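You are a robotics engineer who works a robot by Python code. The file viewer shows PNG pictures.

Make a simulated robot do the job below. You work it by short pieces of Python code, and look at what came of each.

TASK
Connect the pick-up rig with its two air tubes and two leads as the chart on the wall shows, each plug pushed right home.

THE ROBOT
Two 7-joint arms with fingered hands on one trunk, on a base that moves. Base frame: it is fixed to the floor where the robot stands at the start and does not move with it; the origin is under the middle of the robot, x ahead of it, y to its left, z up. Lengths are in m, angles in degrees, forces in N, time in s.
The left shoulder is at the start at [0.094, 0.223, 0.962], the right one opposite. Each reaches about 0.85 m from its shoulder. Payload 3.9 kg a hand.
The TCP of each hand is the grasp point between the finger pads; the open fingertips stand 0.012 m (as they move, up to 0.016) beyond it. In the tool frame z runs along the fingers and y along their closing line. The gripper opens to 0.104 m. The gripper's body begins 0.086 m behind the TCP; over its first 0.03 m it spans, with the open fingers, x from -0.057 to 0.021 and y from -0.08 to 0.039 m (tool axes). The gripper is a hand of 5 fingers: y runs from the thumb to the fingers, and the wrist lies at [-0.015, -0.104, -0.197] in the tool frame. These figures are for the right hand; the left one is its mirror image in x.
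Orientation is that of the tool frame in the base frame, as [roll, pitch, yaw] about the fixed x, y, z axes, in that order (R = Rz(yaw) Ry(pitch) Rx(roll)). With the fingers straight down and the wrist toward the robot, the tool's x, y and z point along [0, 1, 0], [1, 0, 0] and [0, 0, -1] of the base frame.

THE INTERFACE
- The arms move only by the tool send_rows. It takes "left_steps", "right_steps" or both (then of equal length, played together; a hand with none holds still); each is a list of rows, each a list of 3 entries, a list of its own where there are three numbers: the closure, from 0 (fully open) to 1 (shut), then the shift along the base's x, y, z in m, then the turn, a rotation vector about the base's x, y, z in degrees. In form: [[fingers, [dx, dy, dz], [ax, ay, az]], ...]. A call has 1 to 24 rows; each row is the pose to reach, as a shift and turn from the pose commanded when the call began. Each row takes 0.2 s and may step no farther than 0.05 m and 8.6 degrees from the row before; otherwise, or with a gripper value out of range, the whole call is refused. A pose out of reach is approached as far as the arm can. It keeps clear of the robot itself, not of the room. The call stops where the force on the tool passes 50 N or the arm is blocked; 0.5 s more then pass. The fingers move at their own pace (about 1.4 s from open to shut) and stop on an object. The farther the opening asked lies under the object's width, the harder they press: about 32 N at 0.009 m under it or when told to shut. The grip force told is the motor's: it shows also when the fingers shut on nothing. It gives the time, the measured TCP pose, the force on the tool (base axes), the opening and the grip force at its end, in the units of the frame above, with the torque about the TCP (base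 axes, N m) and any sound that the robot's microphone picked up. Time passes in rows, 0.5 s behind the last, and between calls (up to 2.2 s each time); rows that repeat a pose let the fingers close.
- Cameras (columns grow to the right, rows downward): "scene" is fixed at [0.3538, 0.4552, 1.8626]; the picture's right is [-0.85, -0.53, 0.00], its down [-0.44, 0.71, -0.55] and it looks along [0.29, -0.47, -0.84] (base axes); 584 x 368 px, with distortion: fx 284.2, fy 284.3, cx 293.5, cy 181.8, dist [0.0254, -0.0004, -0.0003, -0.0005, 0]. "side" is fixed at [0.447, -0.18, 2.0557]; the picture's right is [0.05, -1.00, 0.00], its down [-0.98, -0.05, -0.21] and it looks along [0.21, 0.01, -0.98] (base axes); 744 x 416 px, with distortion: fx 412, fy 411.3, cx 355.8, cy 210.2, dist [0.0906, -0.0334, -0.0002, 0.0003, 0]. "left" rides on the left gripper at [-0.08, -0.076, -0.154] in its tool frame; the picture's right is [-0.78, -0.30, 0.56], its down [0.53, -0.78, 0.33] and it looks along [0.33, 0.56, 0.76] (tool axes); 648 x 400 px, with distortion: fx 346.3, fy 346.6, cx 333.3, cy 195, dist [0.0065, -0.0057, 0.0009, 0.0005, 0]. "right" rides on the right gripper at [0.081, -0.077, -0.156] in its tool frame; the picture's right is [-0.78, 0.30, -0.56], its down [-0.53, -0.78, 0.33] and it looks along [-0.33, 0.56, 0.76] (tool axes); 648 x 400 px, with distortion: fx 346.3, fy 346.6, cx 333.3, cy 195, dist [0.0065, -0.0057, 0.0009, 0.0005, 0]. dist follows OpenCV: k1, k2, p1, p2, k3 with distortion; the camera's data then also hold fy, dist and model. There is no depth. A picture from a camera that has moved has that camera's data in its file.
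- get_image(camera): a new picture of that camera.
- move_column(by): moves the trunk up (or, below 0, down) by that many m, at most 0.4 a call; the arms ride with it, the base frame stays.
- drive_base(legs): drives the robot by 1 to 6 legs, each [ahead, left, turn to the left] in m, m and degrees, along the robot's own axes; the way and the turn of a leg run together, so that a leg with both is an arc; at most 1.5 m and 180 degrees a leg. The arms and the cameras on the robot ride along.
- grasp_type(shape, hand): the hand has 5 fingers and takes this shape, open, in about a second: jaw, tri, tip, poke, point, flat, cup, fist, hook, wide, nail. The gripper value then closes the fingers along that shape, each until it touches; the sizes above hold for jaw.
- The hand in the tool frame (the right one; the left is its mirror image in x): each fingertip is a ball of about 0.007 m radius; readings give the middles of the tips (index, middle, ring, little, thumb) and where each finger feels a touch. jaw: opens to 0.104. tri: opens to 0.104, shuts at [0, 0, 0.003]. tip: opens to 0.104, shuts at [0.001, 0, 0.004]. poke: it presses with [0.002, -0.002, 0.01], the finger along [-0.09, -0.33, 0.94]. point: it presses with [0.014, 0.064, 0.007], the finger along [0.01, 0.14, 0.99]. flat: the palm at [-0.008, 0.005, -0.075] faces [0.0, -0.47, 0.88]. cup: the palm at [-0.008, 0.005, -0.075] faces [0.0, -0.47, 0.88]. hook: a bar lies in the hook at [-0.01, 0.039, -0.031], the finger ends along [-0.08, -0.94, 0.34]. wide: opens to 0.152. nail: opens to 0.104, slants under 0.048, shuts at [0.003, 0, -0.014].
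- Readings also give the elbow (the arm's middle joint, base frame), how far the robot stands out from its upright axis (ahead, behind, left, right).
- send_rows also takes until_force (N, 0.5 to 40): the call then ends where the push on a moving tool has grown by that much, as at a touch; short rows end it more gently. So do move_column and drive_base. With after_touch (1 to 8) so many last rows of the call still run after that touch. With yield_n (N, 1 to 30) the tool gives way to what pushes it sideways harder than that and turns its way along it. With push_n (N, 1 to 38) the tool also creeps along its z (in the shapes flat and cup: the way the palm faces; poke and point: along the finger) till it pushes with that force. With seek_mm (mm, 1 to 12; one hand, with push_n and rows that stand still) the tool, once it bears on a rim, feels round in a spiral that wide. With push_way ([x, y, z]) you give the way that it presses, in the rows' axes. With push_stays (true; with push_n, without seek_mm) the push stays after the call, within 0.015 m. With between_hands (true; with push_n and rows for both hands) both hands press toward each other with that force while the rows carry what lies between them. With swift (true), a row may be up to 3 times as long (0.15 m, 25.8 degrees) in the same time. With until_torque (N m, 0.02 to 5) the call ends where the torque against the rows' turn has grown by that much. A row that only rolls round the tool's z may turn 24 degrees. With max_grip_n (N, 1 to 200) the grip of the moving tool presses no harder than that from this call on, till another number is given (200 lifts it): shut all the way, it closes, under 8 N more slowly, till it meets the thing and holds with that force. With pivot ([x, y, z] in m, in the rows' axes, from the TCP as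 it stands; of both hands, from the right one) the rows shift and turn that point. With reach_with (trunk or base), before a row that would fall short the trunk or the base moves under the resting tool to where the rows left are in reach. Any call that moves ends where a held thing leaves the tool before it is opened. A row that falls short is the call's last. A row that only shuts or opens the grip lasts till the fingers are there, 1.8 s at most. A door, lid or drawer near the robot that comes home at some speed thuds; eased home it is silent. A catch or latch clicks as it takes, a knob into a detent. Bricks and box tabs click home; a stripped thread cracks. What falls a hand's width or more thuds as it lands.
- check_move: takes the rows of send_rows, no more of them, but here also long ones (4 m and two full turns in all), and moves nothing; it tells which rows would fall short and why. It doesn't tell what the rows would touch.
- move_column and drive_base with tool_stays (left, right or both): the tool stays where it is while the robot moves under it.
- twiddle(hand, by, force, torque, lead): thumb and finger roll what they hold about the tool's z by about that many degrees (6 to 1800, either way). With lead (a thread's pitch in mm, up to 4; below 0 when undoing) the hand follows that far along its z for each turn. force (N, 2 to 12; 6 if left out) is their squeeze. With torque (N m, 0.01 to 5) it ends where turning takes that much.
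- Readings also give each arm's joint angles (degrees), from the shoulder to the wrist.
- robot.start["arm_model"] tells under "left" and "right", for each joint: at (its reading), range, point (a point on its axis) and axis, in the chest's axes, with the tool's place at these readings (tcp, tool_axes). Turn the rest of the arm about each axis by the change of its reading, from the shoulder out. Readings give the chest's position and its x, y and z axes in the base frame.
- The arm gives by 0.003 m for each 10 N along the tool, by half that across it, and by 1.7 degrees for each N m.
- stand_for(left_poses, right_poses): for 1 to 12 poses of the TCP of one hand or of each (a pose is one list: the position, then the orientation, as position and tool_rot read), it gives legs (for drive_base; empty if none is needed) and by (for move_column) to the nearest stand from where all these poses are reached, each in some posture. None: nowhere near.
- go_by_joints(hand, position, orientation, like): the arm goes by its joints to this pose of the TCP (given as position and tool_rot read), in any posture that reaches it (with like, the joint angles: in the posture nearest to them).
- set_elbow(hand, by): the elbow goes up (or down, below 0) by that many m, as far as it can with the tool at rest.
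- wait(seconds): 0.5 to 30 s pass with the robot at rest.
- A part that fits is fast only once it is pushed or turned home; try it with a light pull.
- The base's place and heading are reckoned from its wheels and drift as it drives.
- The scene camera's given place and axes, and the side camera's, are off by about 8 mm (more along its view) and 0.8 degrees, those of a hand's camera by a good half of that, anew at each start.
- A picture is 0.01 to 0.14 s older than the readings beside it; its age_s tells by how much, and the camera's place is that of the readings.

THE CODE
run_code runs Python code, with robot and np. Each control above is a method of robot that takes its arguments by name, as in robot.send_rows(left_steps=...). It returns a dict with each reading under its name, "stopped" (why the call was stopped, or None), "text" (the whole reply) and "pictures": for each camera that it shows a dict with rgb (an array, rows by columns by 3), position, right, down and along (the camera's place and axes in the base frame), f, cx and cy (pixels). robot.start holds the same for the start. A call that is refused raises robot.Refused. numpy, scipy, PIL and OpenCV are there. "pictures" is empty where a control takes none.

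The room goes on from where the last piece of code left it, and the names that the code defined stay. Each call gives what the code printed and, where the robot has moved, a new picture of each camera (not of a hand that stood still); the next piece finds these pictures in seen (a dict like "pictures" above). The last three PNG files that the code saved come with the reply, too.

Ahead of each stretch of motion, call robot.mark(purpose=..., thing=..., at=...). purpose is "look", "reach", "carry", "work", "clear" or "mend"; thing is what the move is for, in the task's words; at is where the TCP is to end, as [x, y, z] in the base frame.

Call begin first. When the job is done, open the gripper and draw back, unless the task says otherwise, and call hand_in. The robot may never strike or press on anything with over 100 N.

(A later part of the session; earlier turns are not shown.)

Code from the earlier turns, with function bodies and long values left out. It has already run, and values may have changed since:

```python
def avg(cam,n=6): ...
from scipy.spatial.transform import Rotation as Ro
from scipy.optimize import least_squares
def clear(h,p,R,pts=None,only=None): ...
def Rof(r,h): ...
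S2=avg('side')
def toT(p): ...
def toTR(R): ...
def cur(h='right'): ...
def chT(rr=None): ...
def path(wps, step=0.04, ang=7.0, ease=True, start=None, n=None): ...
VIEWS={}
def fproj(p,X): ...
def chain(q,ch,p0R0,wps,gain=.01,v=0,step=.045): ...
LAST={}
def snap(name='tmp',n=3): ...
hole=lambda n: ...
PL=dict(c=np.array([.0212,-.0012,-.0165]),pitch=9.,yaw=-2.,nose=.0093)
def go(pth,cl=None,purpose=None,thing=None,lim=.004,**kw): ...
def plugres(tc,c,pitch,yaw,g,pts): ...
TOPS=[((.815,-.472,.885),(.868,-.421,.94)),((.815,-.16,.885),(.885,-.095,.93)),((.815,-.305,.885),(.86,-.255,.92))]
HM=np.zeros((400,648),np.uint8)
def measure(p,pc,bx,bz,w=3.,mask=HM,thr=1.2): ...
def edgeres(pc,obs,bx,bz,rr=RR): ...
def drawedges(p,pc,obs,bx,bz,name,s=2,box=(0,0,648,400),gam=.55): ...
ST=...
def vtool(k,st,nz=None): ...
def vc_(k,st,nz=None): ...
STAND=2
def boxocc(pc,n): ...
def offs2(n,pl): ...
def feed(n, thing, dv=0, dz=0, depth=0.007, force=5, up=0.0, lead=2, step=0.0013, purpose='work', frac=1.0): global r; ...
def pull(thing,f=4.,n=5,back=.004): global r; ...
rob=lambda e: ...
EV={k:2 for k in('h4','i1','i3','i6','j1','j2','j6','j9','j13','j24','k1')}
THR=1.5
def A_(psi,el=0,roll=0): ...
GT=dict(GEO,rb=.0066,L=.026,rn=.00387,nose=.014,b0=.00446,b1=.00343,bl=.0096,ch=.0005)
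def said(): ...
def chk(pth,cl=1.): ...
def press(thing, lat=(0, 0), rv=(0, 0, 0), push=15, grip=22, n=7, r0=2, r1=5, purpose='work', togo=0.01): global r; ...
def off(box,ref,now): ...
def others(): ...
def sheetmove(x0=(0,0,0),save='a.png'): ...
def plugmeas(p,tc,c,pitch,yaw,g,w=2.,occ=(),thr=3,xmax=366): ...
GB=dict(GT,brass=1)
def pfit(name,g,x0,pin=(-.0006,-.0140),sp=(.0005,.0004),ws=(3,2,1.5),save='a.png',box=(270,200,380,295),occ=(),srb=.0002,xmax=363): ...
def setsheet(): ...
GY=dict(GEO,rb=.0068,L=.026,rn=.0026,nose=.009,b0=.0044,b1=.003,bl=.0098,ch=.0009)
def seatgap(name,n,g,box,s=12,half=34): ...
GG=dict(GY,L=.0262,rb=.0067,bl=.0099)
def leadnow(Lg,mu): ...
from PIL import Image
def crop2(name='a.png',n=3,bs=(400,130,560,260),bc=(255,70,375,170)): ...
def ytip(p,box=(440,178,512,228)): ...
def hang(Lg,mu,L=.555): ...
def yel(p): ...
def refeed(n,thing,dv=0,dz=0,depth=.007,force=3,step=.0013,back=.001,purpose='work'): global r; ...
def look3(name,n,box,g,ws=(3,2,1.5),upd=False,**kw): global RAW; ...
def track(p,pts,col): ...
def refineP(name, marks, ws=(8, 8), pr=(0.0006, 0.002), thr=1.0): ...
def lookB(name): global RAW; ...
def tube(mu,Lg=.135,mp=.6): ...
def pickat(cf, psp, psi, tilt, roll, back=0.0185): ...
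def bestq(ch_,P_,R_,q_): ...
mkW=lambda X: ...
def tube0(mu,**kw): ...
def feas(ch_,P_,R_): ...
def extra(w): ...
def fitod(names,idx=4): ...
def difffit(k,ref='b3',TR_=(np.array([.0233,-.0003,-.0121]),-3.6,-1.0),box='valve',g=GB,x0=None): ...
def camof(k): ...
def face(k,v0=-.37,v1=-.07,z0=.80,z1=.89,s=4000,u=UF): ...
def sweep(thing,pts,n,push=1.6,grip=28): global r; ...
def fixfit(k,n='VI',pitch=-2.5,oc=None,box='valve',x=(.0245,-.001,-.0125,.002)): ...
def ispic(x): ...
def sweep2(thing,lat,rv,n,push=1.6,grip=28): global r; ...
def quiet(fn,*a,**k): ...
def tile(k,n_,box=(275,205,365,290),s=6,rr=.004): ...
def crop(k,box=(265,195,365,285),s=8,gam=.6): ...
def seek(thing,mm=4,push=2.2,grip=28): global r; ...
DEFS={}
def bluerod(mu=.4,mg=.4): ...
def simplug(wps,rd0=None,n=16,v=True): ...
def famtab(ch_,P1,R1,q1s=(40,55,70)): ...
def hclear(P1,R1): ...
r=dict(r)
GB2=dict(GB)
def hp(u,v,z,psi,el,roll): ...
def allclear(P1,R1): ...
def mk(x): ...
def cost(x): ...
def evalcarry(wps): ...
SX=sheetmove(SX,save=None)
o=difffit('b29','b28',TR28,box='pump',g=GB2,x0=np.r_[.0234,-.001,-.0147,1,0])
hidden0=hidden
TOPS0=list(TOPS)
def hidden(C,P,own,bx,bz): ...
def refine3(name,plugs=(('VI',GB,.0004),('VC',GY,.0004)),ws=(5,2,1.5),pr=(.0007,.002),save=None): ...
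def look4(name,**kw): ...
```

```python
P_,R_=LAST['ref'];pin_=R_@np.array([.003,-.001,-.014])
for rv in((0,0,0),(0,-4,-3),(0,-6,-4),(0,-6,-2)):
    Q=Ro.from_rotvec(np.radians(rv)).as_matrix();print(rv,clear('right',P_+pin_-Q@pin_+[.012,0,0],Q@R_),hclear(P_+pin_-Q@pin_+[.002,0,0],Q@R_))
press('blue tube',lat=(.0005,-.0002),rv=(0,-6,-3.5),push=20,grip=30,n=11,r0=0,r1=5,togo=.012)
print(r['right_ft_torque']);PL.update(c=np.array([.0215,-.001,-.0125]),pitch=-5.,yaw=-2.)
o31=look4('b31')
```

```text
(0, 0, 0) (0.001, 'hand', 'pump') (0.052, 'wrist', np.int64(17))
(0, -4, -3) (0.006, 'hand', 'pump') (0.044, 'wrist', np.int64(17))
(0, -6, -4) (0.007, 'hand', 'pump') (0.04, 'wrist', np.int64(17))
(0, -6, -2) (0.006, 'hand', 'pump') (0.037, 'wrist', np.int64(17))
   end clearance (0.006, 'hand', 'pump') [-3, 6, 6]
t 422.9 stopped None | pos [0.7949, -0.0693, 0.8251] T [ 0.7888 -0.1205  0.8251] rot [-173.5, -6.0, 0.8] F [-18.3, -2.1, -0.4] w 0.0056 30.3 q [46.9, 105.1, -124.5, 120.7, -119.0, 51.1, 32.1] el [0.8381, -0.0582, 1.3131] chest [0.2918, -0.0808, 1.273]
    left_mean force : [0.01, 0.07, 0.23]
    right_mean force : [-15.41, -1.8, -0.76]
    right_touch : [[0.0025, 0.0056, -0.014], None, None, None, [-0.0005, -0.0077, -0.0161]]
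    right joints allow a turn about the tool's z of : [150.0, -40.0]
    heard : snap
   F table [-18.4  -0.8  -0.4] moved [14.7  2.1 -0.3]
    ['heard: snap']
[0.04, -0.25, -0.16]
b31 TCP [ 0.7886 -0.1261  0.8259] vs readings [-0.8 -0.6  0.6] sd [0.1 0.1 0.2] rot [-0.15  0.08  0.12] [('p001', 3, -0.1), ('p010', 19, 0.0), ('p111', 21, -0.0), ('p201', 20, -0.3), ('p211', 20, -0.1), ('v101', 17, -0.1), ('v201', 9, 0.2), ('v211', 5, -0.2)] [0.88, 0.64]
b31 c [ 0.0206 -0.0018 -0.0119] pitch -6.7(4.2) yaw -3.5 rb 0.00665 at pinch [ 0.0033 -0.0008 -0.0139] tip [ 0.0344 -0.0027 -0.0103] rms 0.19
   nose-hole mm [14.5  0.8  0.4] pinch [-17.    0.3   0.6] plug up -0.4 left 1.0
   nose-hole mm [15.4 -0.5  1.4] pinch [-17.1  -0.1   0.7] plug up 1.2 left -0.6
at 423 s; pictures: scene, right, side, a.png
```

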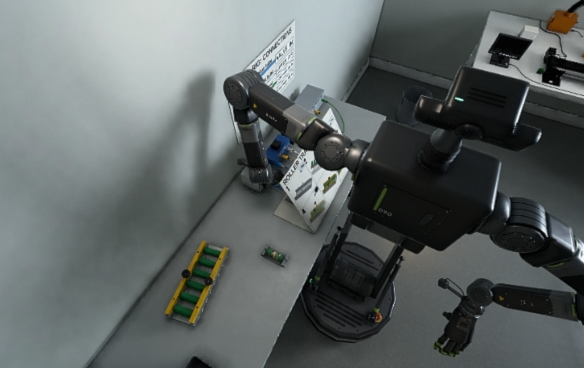

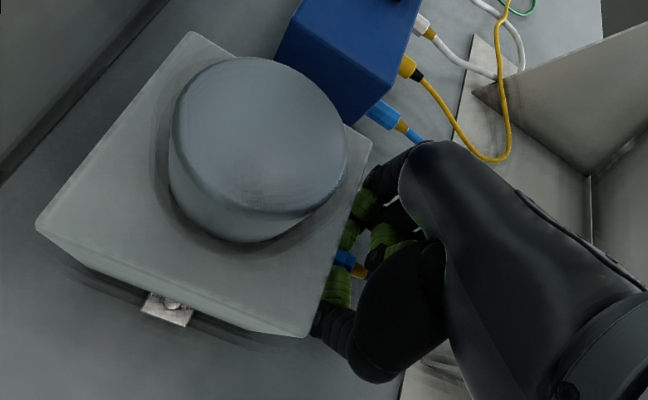

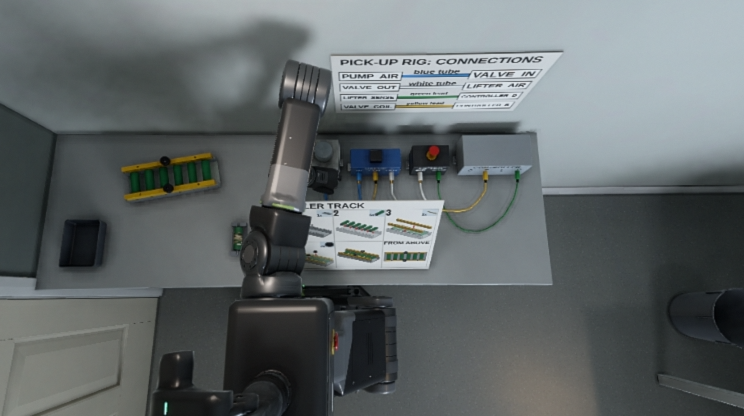

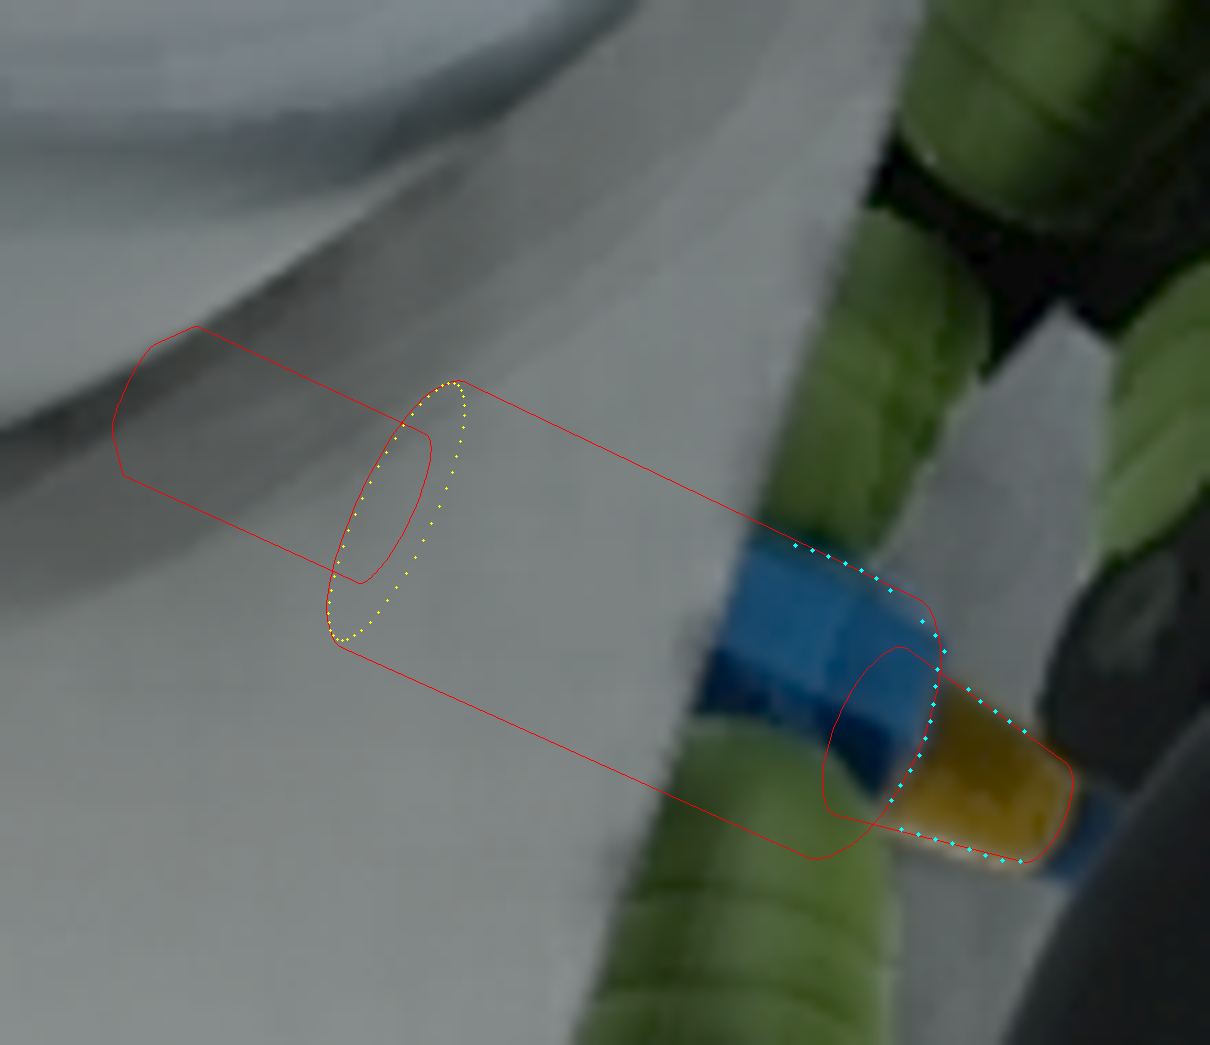

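```python
pull('blue tube',f=3.5,n=4,back=.004)
snap('b32',8);refine3('b32');Image.fromarray(seatgap('b32','PA',GB2,'pump')).save('a.png')
```

```text
t 423.9 stopped None | pos [0.7914, -0.0699, 0.8251] T [ 0.7852 -0.1209  0.8251] rot [-173.7, -6.3, 1.1] F [6.8, 2.3, 1.2] w 0.0057 29.8 q [46.5, 104.6, -124.8, 122.2, -121.1, 51.7, 35.0] el [0.8395, -0.0565, 1.3117] chest [0.298, -0.08, 1.2725]
    left_mean force : [-0.08, 0.01, -0.09]
    right_mean force : [5.31, 1.19, 1.64]
    right_touch : [[0.0029, 0.0046, -0.0138], None, None, None, [0.0018, -0.0086, -0.0155]]
    right joints allow a turn about the tool's z of : [150.0, -40.0]
   F table [6.9 1.8 1.2] moved [-3.5 -0.3  0. ] []
b32 TCP [ 0.7855 -0.1261  0.8247] vs readings [-0.5 -0.2 -0.3] sd [0.1 0.1 0.2] rot [-0.07  0.07  0.1 ] [('p001', 3, -0.4), ('p010', 20, -0.0), ('p111', 21, -0.0), ('p201', 20, -0.2), ('p211', 20, -0.0), ('v101', 15, 0.1), ('v201', 10, 0.3), ('v211', 5, -0.1)] [0.78, 0.71]
b32 PA front stands -0.4 mm off the face, side 0.7 mm, yaw 0.1
at 424 s; pictures: scene, right, side, a.png
```

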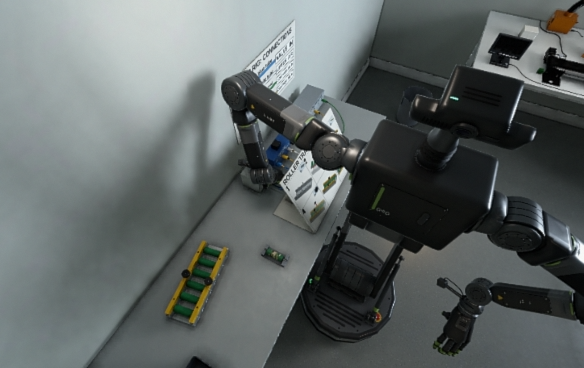

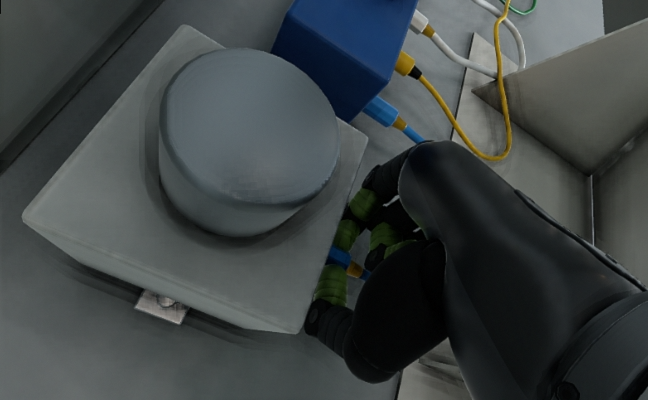

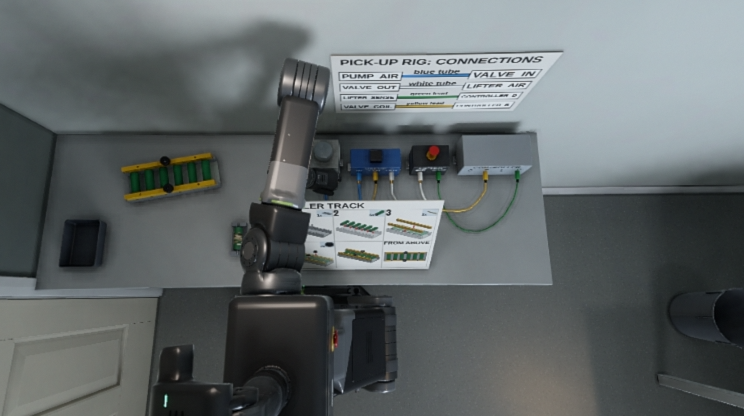

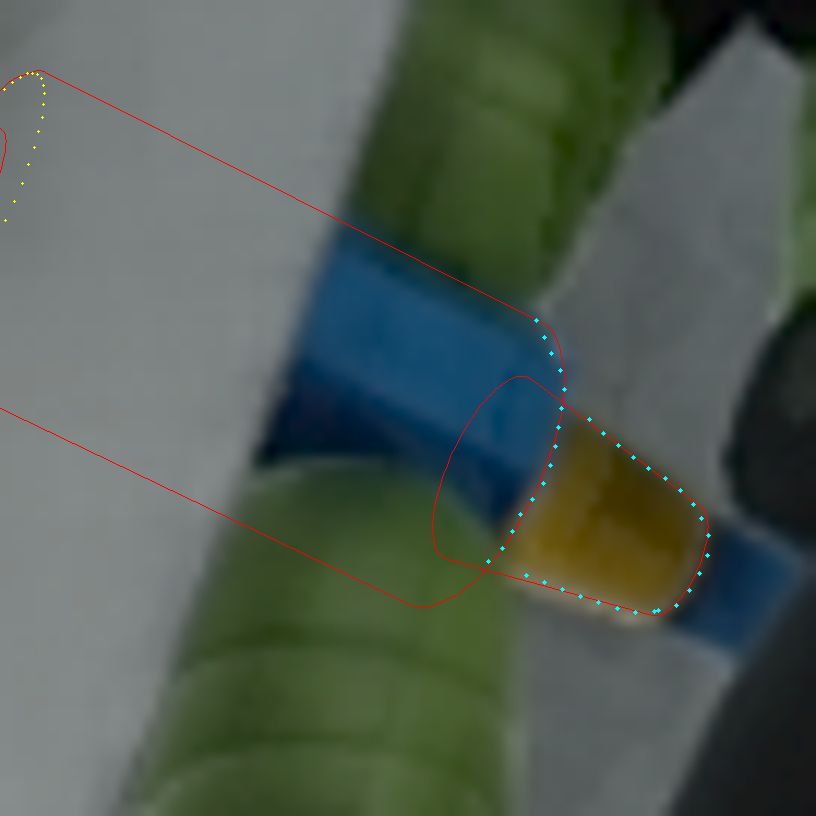

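```python
p0,R0_=cur();q0=np.array(r['right_joint angles'],float);ch=chT()
WD=[(p0+[-.003,0,.022],R0_),(np.array([.782,-.115,.915]),A_(0,3,6)),(np.array([.78,.0,.95]),A_(18,0,6)),(np.array([.73,.16,.96]),A_(45,0,4))]
print(chain(q0,ch,(p0,R0_),WD,v=1,step=.035))
pth=[(p0,R0_)]+path(WD,step=.035);print([('%.3f %s'%allclear(*w)) for w in pth]);chk(pth,.76)
```

```text
0 [ 0.78 -0.13  0.84] [  46.  108. -122.  126. -120.   55.   33.] [ 0.83 -0.13  1.32] (0.037, 'wrist', 'sheet')
   1 [ 0.78 -0.12  0.88] [  45.  116. -115.  130. -116.   59.   25.] [ 0.82 -0.16  1.36] (0.041, 'wrist', 'sheet')
   2 [ 0.78 -0.12  0.91] [  43.  122. -109.  134. -110.   62.   18.] [ 0.8  -0.18  1.38] (0.056, 'wrist', 'sheet')
   3 [ 0.78 -0.1   0.93] [  42.  123. -103.  135. -109.   66.   14.] [ 0.8  -0.18  1.39] (0.061, 'wrist', 'sheet')
   4 [ 0.78 -0.06  0.94] [  42.  120.  -96.  136. -105.   72.   11.] [ 0.81 -0.17  1.38] (0.07, 'wrist', 'sheet')
   5 [ 0.78 -0.02  0.95] [  43.  116.  -88.  134. -102.   78.    8.] [ 0.82 -0.15  1.36] (0.07, 'elbow', 'wall')
   6 [0.78 0.01 0.95] [  43.  111.  -83.  133. -101.   83.    6.] [ 0.83 -0.13  1.35] (0.06, 'elbow', 'wall')
   7 [0.77 0.05 0.95] [  43.  106.  -78.  132. -102.   89.    4.] [ 0.84 -0.11  1.33] (0.052, 'elbow', 'wall')
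   8 [0.76 0.08 0.96] [  43.  100.  -73.  130. -103.   95.    3.] [ 0.84 -0.09  1.3 ] (0.047, 'elbow', 'wall')
   9 [0.75 0.11 0.96] [  44.   93.  -70.  128. -104.  102.    1.] [ 0.84 -0.06  1.28] (0.045, 'elbow', 'wall')
   10 [0.74 0.15 0.96] [  46.   86.  -67.  126. -106.  107.   -1.] [ 0.84 -0.03  1.25] (0.047, 'elbow', 'wall')
   11 [0.73 0.16 0.96] [  46.   83.  -66.  125. -107.  110.   -3.] [ 0.84 -0.02  1.24] (0.05, 'elbow', 'wall')
(array([  46.2664,   82.942 ,  -66.3303,  124.7776, -107.0722,  109.9516,   -2.6813]), (0.037, 'wrist', 'sheet'), 5, np.float64(0.0))
['-0.004 pump', '-0.004 pump', '0.006 dome', '0.016 dome', '0.030 dome', '0.052 sheet', '0.051 sheet', '0.057 sheet', '0.066 sheet', '0.076 sheet', '0.092 sheet', '0.114 sheet', '0.112 track']
   check: every row is in reach
right fingertips at the last pose, as now bent (base frame): [[0.722, 0.207, 0.972], [0.707, 0.204, 1.018], [0.695, 0.192, 1.026], [0.688, 0.183, 1.03], [0.704, 0.22, 0.977]]
at 424 s; pictures: scene, side
```

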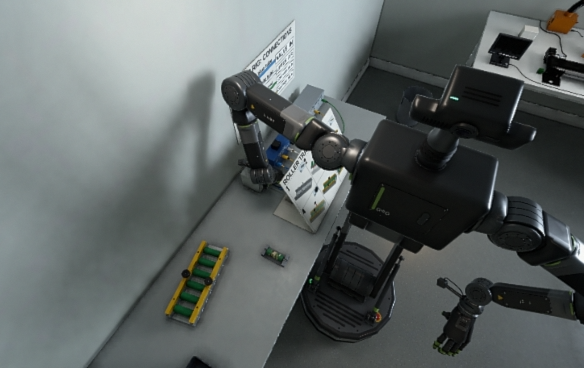

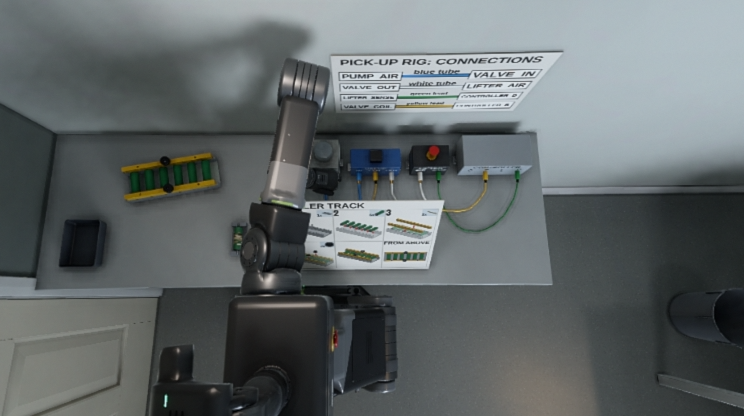

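```python
WD=[(p0+[-.003,0,.022],R0_),(np.array([.781,-.115,.915]),A_(0,3,6)),(np.array([.775,.0,.95]),A_(20,0,6)),(np.array([.735,.115,.955]),A_(48,0,7))]
pth=[(p0,R0_)]+path(WD,step=.035);n_=len(pth);cl_=[.76]*4+list(np.linspace(.76,0,n_-3)[1:])
go(pth,cl_,'clear','blue tube');said()
SX=sheetmove(SX,save=None);setsheet();others()
snap('z1',10);refine3('z1',plugs=())
p=VIEWS['z1'];Image.fromarray((255*(p['rgb']/255.)**.7).astype(np.uint8)).crop((380,60,648,300)).resize((1340,1200),Image.BICUBIC).save('a.png')
Image.fromarray(avg('side',8)['rgb']).crop((290,40,580,280)).resize((1450,1200),Image.BICUBIC).save('b.png')
```

```text
t 428.8 stopped None | pos [0.722, 0.1666, 0.9537] T [0.7313 0.1196 0.9537] rot [-173.0, 0.1, 51.9] F [-0.1, 0.1, 0.5] w 0.0914 0.0 q [46.7, 93.4, -74.5, 133.4, -110.1, 98.5, -4.0] el [0.842, 0.0031, 1.2791] chest [0.2955, -0.0786, 1.2758]
    right joints allow a turn about the tool's z of : [260.0, -30.0]
   now [0.7334 0.1152 0.9537] aim [0.735 0.115 0.955] elbow [ 0.84 -0.06  1.28] (0.047, 'elbow', 'wall')
    []
sheet moved by u -0.0251 v 0.0292 turn -0.8  -> 0.0385 corners [0.0376, 0.0416, 0.0354, 0.0395]
{'tl': ([15.479999542236328, 1.4299999475479126], 0.691), 'bl': ([7.460000038146973, -6.570000171661377], 0.531), 'mid': ([-11.100000381469727, 10.130000114440918], 0.976), 'tr': ([-10.640000343322754, 10.399999618530273], 0.873), 'track': None, 'cradle': None, 'pump': ([0.7799999713897705, 0.18000000715255737], 0.85), 'bin': ([-0.2800000011920929, 0.05000000074505806], 0.984)}
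z1 TCP [0.7319 0.1146 0.9544] vs readings [-0.9 -0.4  0.3] sd [0.4 0.4 0.5] rot [-0.11  0.1   0.06] [('p001', 5, -0.0), ('p010', 12, -0.3), ('p111', 19, -0.2), ('p211', 19, 0.6), ('v001', 3, 0.2), ('v111', 16, 0.2), ('v200', 18, -0.0), ('l100', 13, -0.4), ('l111', 17, 0.3), ('l200', 7, -1.2), ('c001', 23, -0.1), ('c100', 36, 0.1), ('c111', 48, -0.2), ('c200', 20, -0.3), ('c211', 13, 0.2)] []
at 434 s; pictures: scene, right, side, a.png, b.png
```

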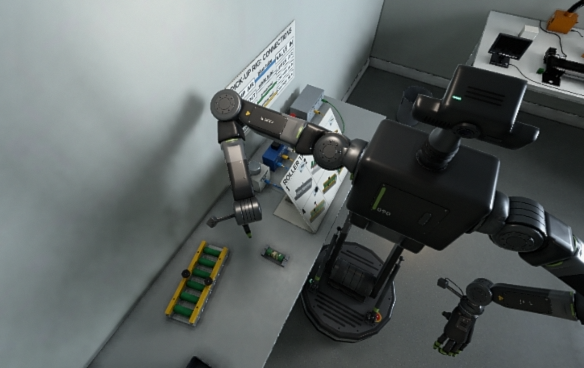

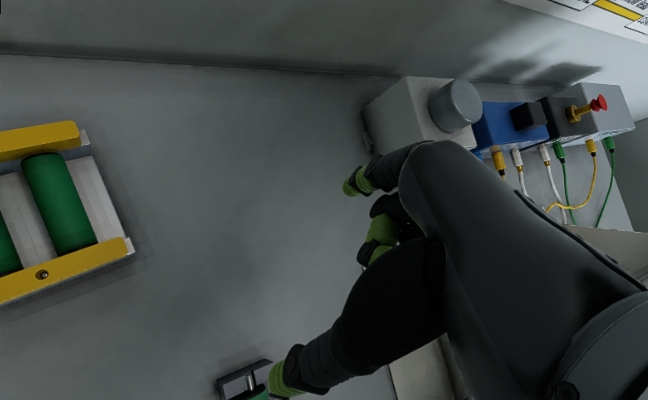

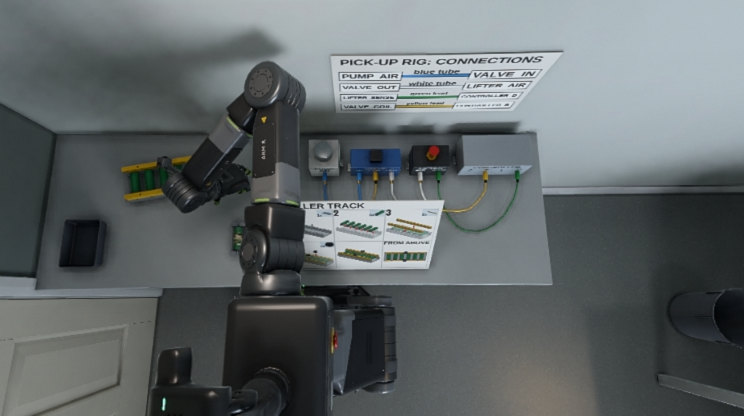

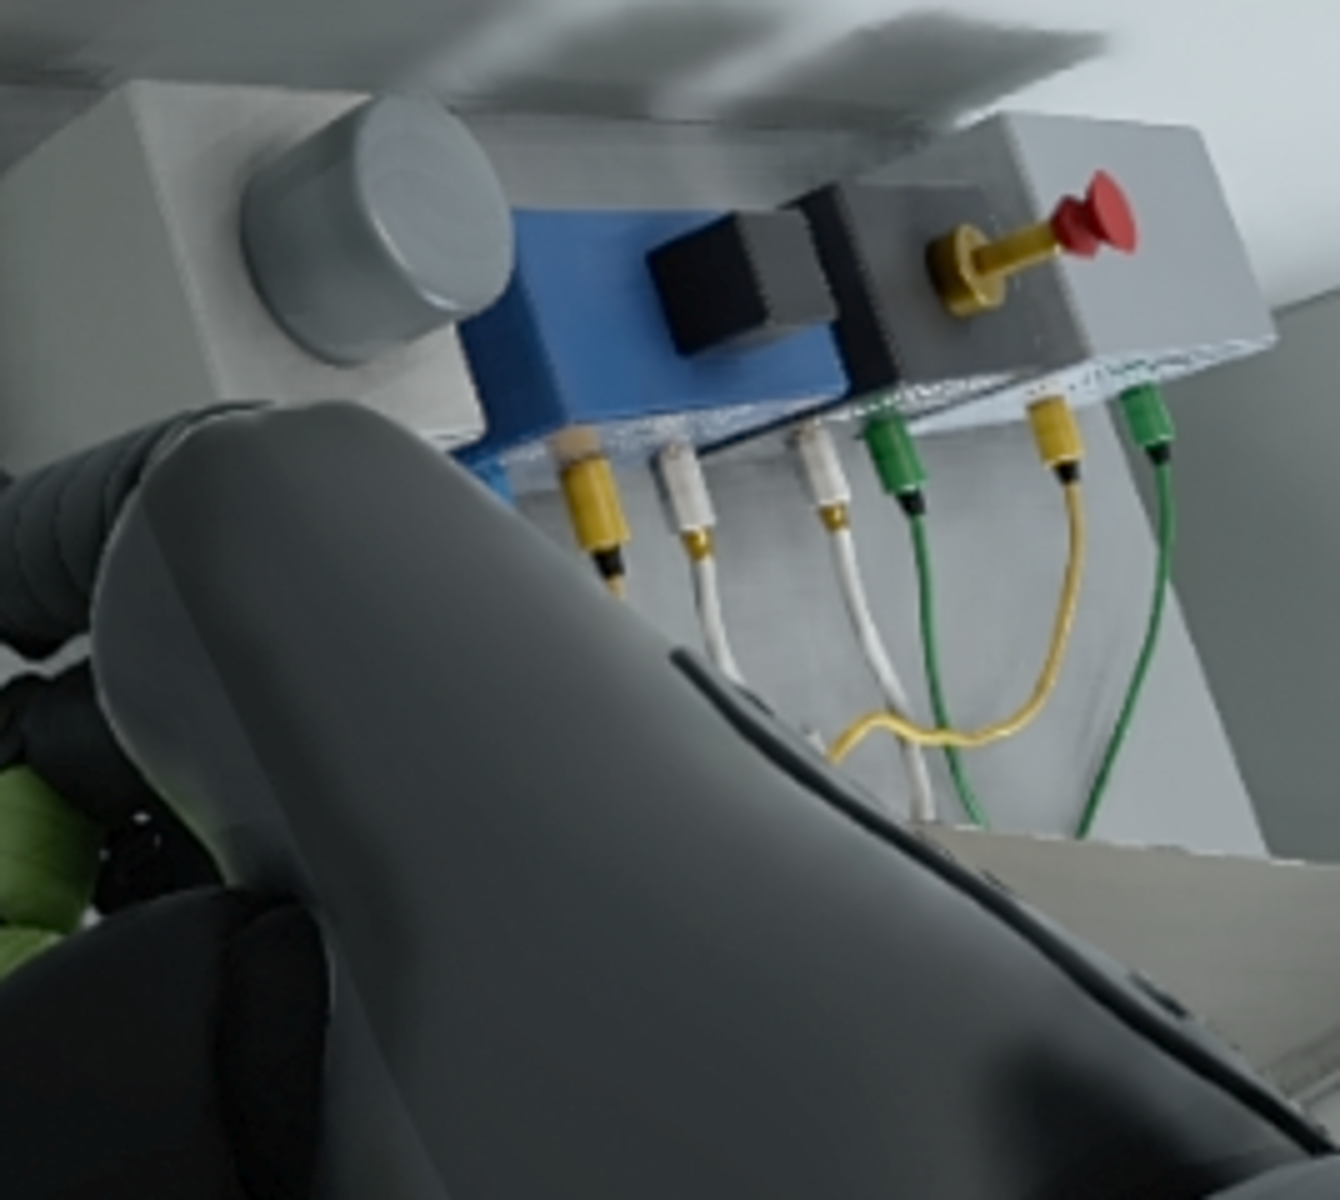

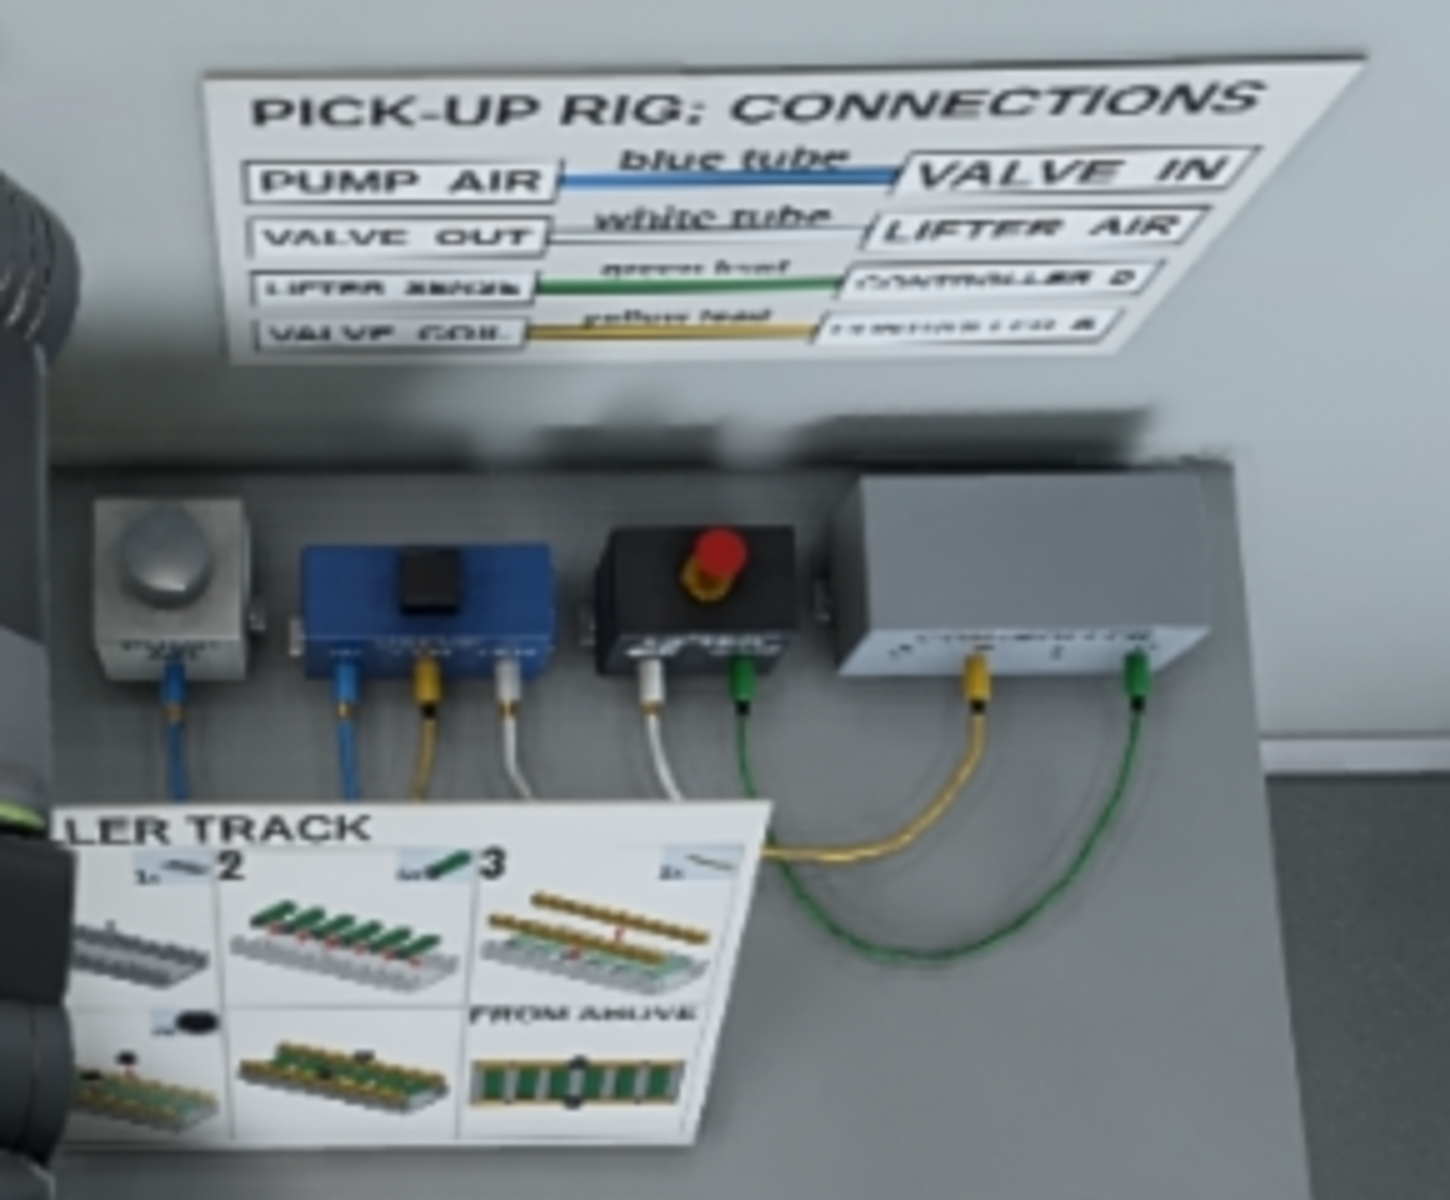

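```python
ims=[]
for n_,g_,bx_ in(('VC',GY,'valve'),('VO',GT,'valve'),('LA',GT,'lifter'),('LS',GG,'lifter'),('B',GY,'ctrl'),('D',GG,'ctrl')):
    try:
        p=VIEWS['z1'];pc=p['pc'];x=np.zeros(3);Cf=lambda x:(hole(n_)+[-x[0],x[1],0],x[2]*1000)
        for w in(2.5,2,1.5):
            pt=plugmeas(p,pc,Cf(x)[0],0,Cf(x)[1],g_,w,xmax=999);pt.pop('nose',None)
            x=least_squares(lambda x:np.r_[rob(plugres(pc,Cf(x)[0],0,Cf(x)[1],g_,pt)/.4),x[2]/.002],x,x_scale=.001).x
        print(n_,'gap %.1f mm side %.1f'%(x[0]*1000,x[1]*1000))
    except Exception as e:print(n_,e)
st=robot.start['pictures'];nowC=avg('scene',6)['rgb'];nowS=avg('side',6)['rgb']
print('S2 vs start',off((350,186,400,215),st['side']['rgb'],S2['rgb']),'now vs start',off((350,186,400,215),st['side']['rgb'],nowS))
print({k:off(b,st['scene']['rgb'],nowC) for k,b in dict(track=(165,262,215,326),cradle=(260,245,290,270)).items()},off((52,214,112,272),st['side']['rgb'],nowS))
Image.fromarray(np.vstack([st['side']['rgb'],nowS])).resize((1116,1248),Image.BICUBIC).save('a.png')
Image.fromarray(np.hstack([st['scene']['rgb'][60:368,130:400],nowC[60:368,130:400]])).resize((1350,770),Image.BICUBIC).save('b.png')
```

```text
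VC gap 0.1 mm side 0.8
VO gap 0.2 mm side 1.2
LA gap 0.2 mm side 0.9
LS gap -0.5 mm side 0.1
B gap 0.3 mm side 3.9
D gap 0.2 mm side 2.5
S2 vs start ([-0.3499999940395355, 0.3400000035762787], 0.86) now vs start ([-8.270000457763672, -6.25], 0.474)
{'track': ([0.30000001192092896, 0.05999999865889549], 0.901), 'cradle': ([-3.450000047683716, 2.7300000190734863], 0.646)} ([-0.6700000166893005, -0.11999999731779099], 0.944)
at 437 s; pictures: a.png, b.png
```

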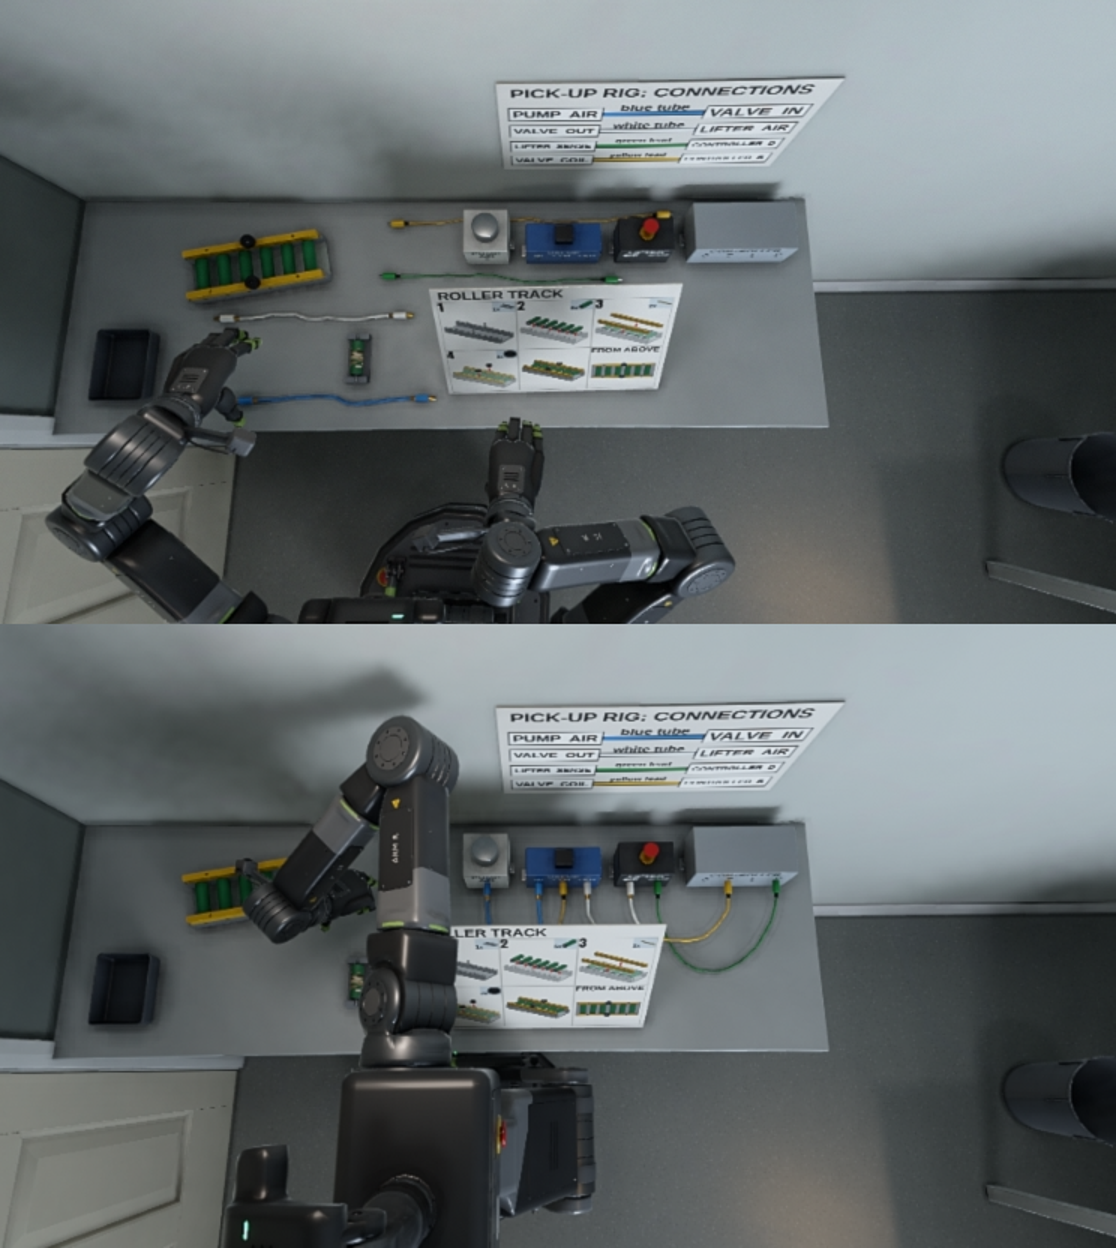

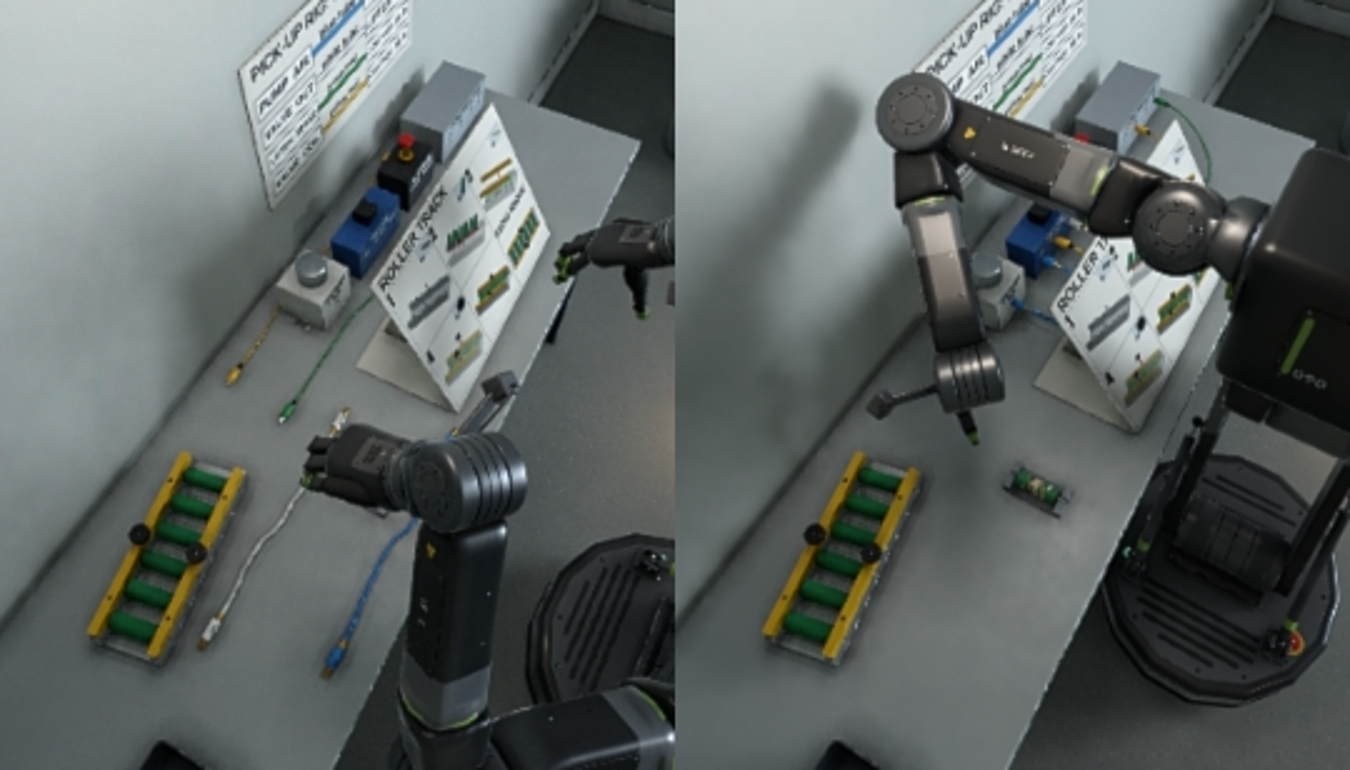

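Request:
hand_in()

```text
Handed in.
```

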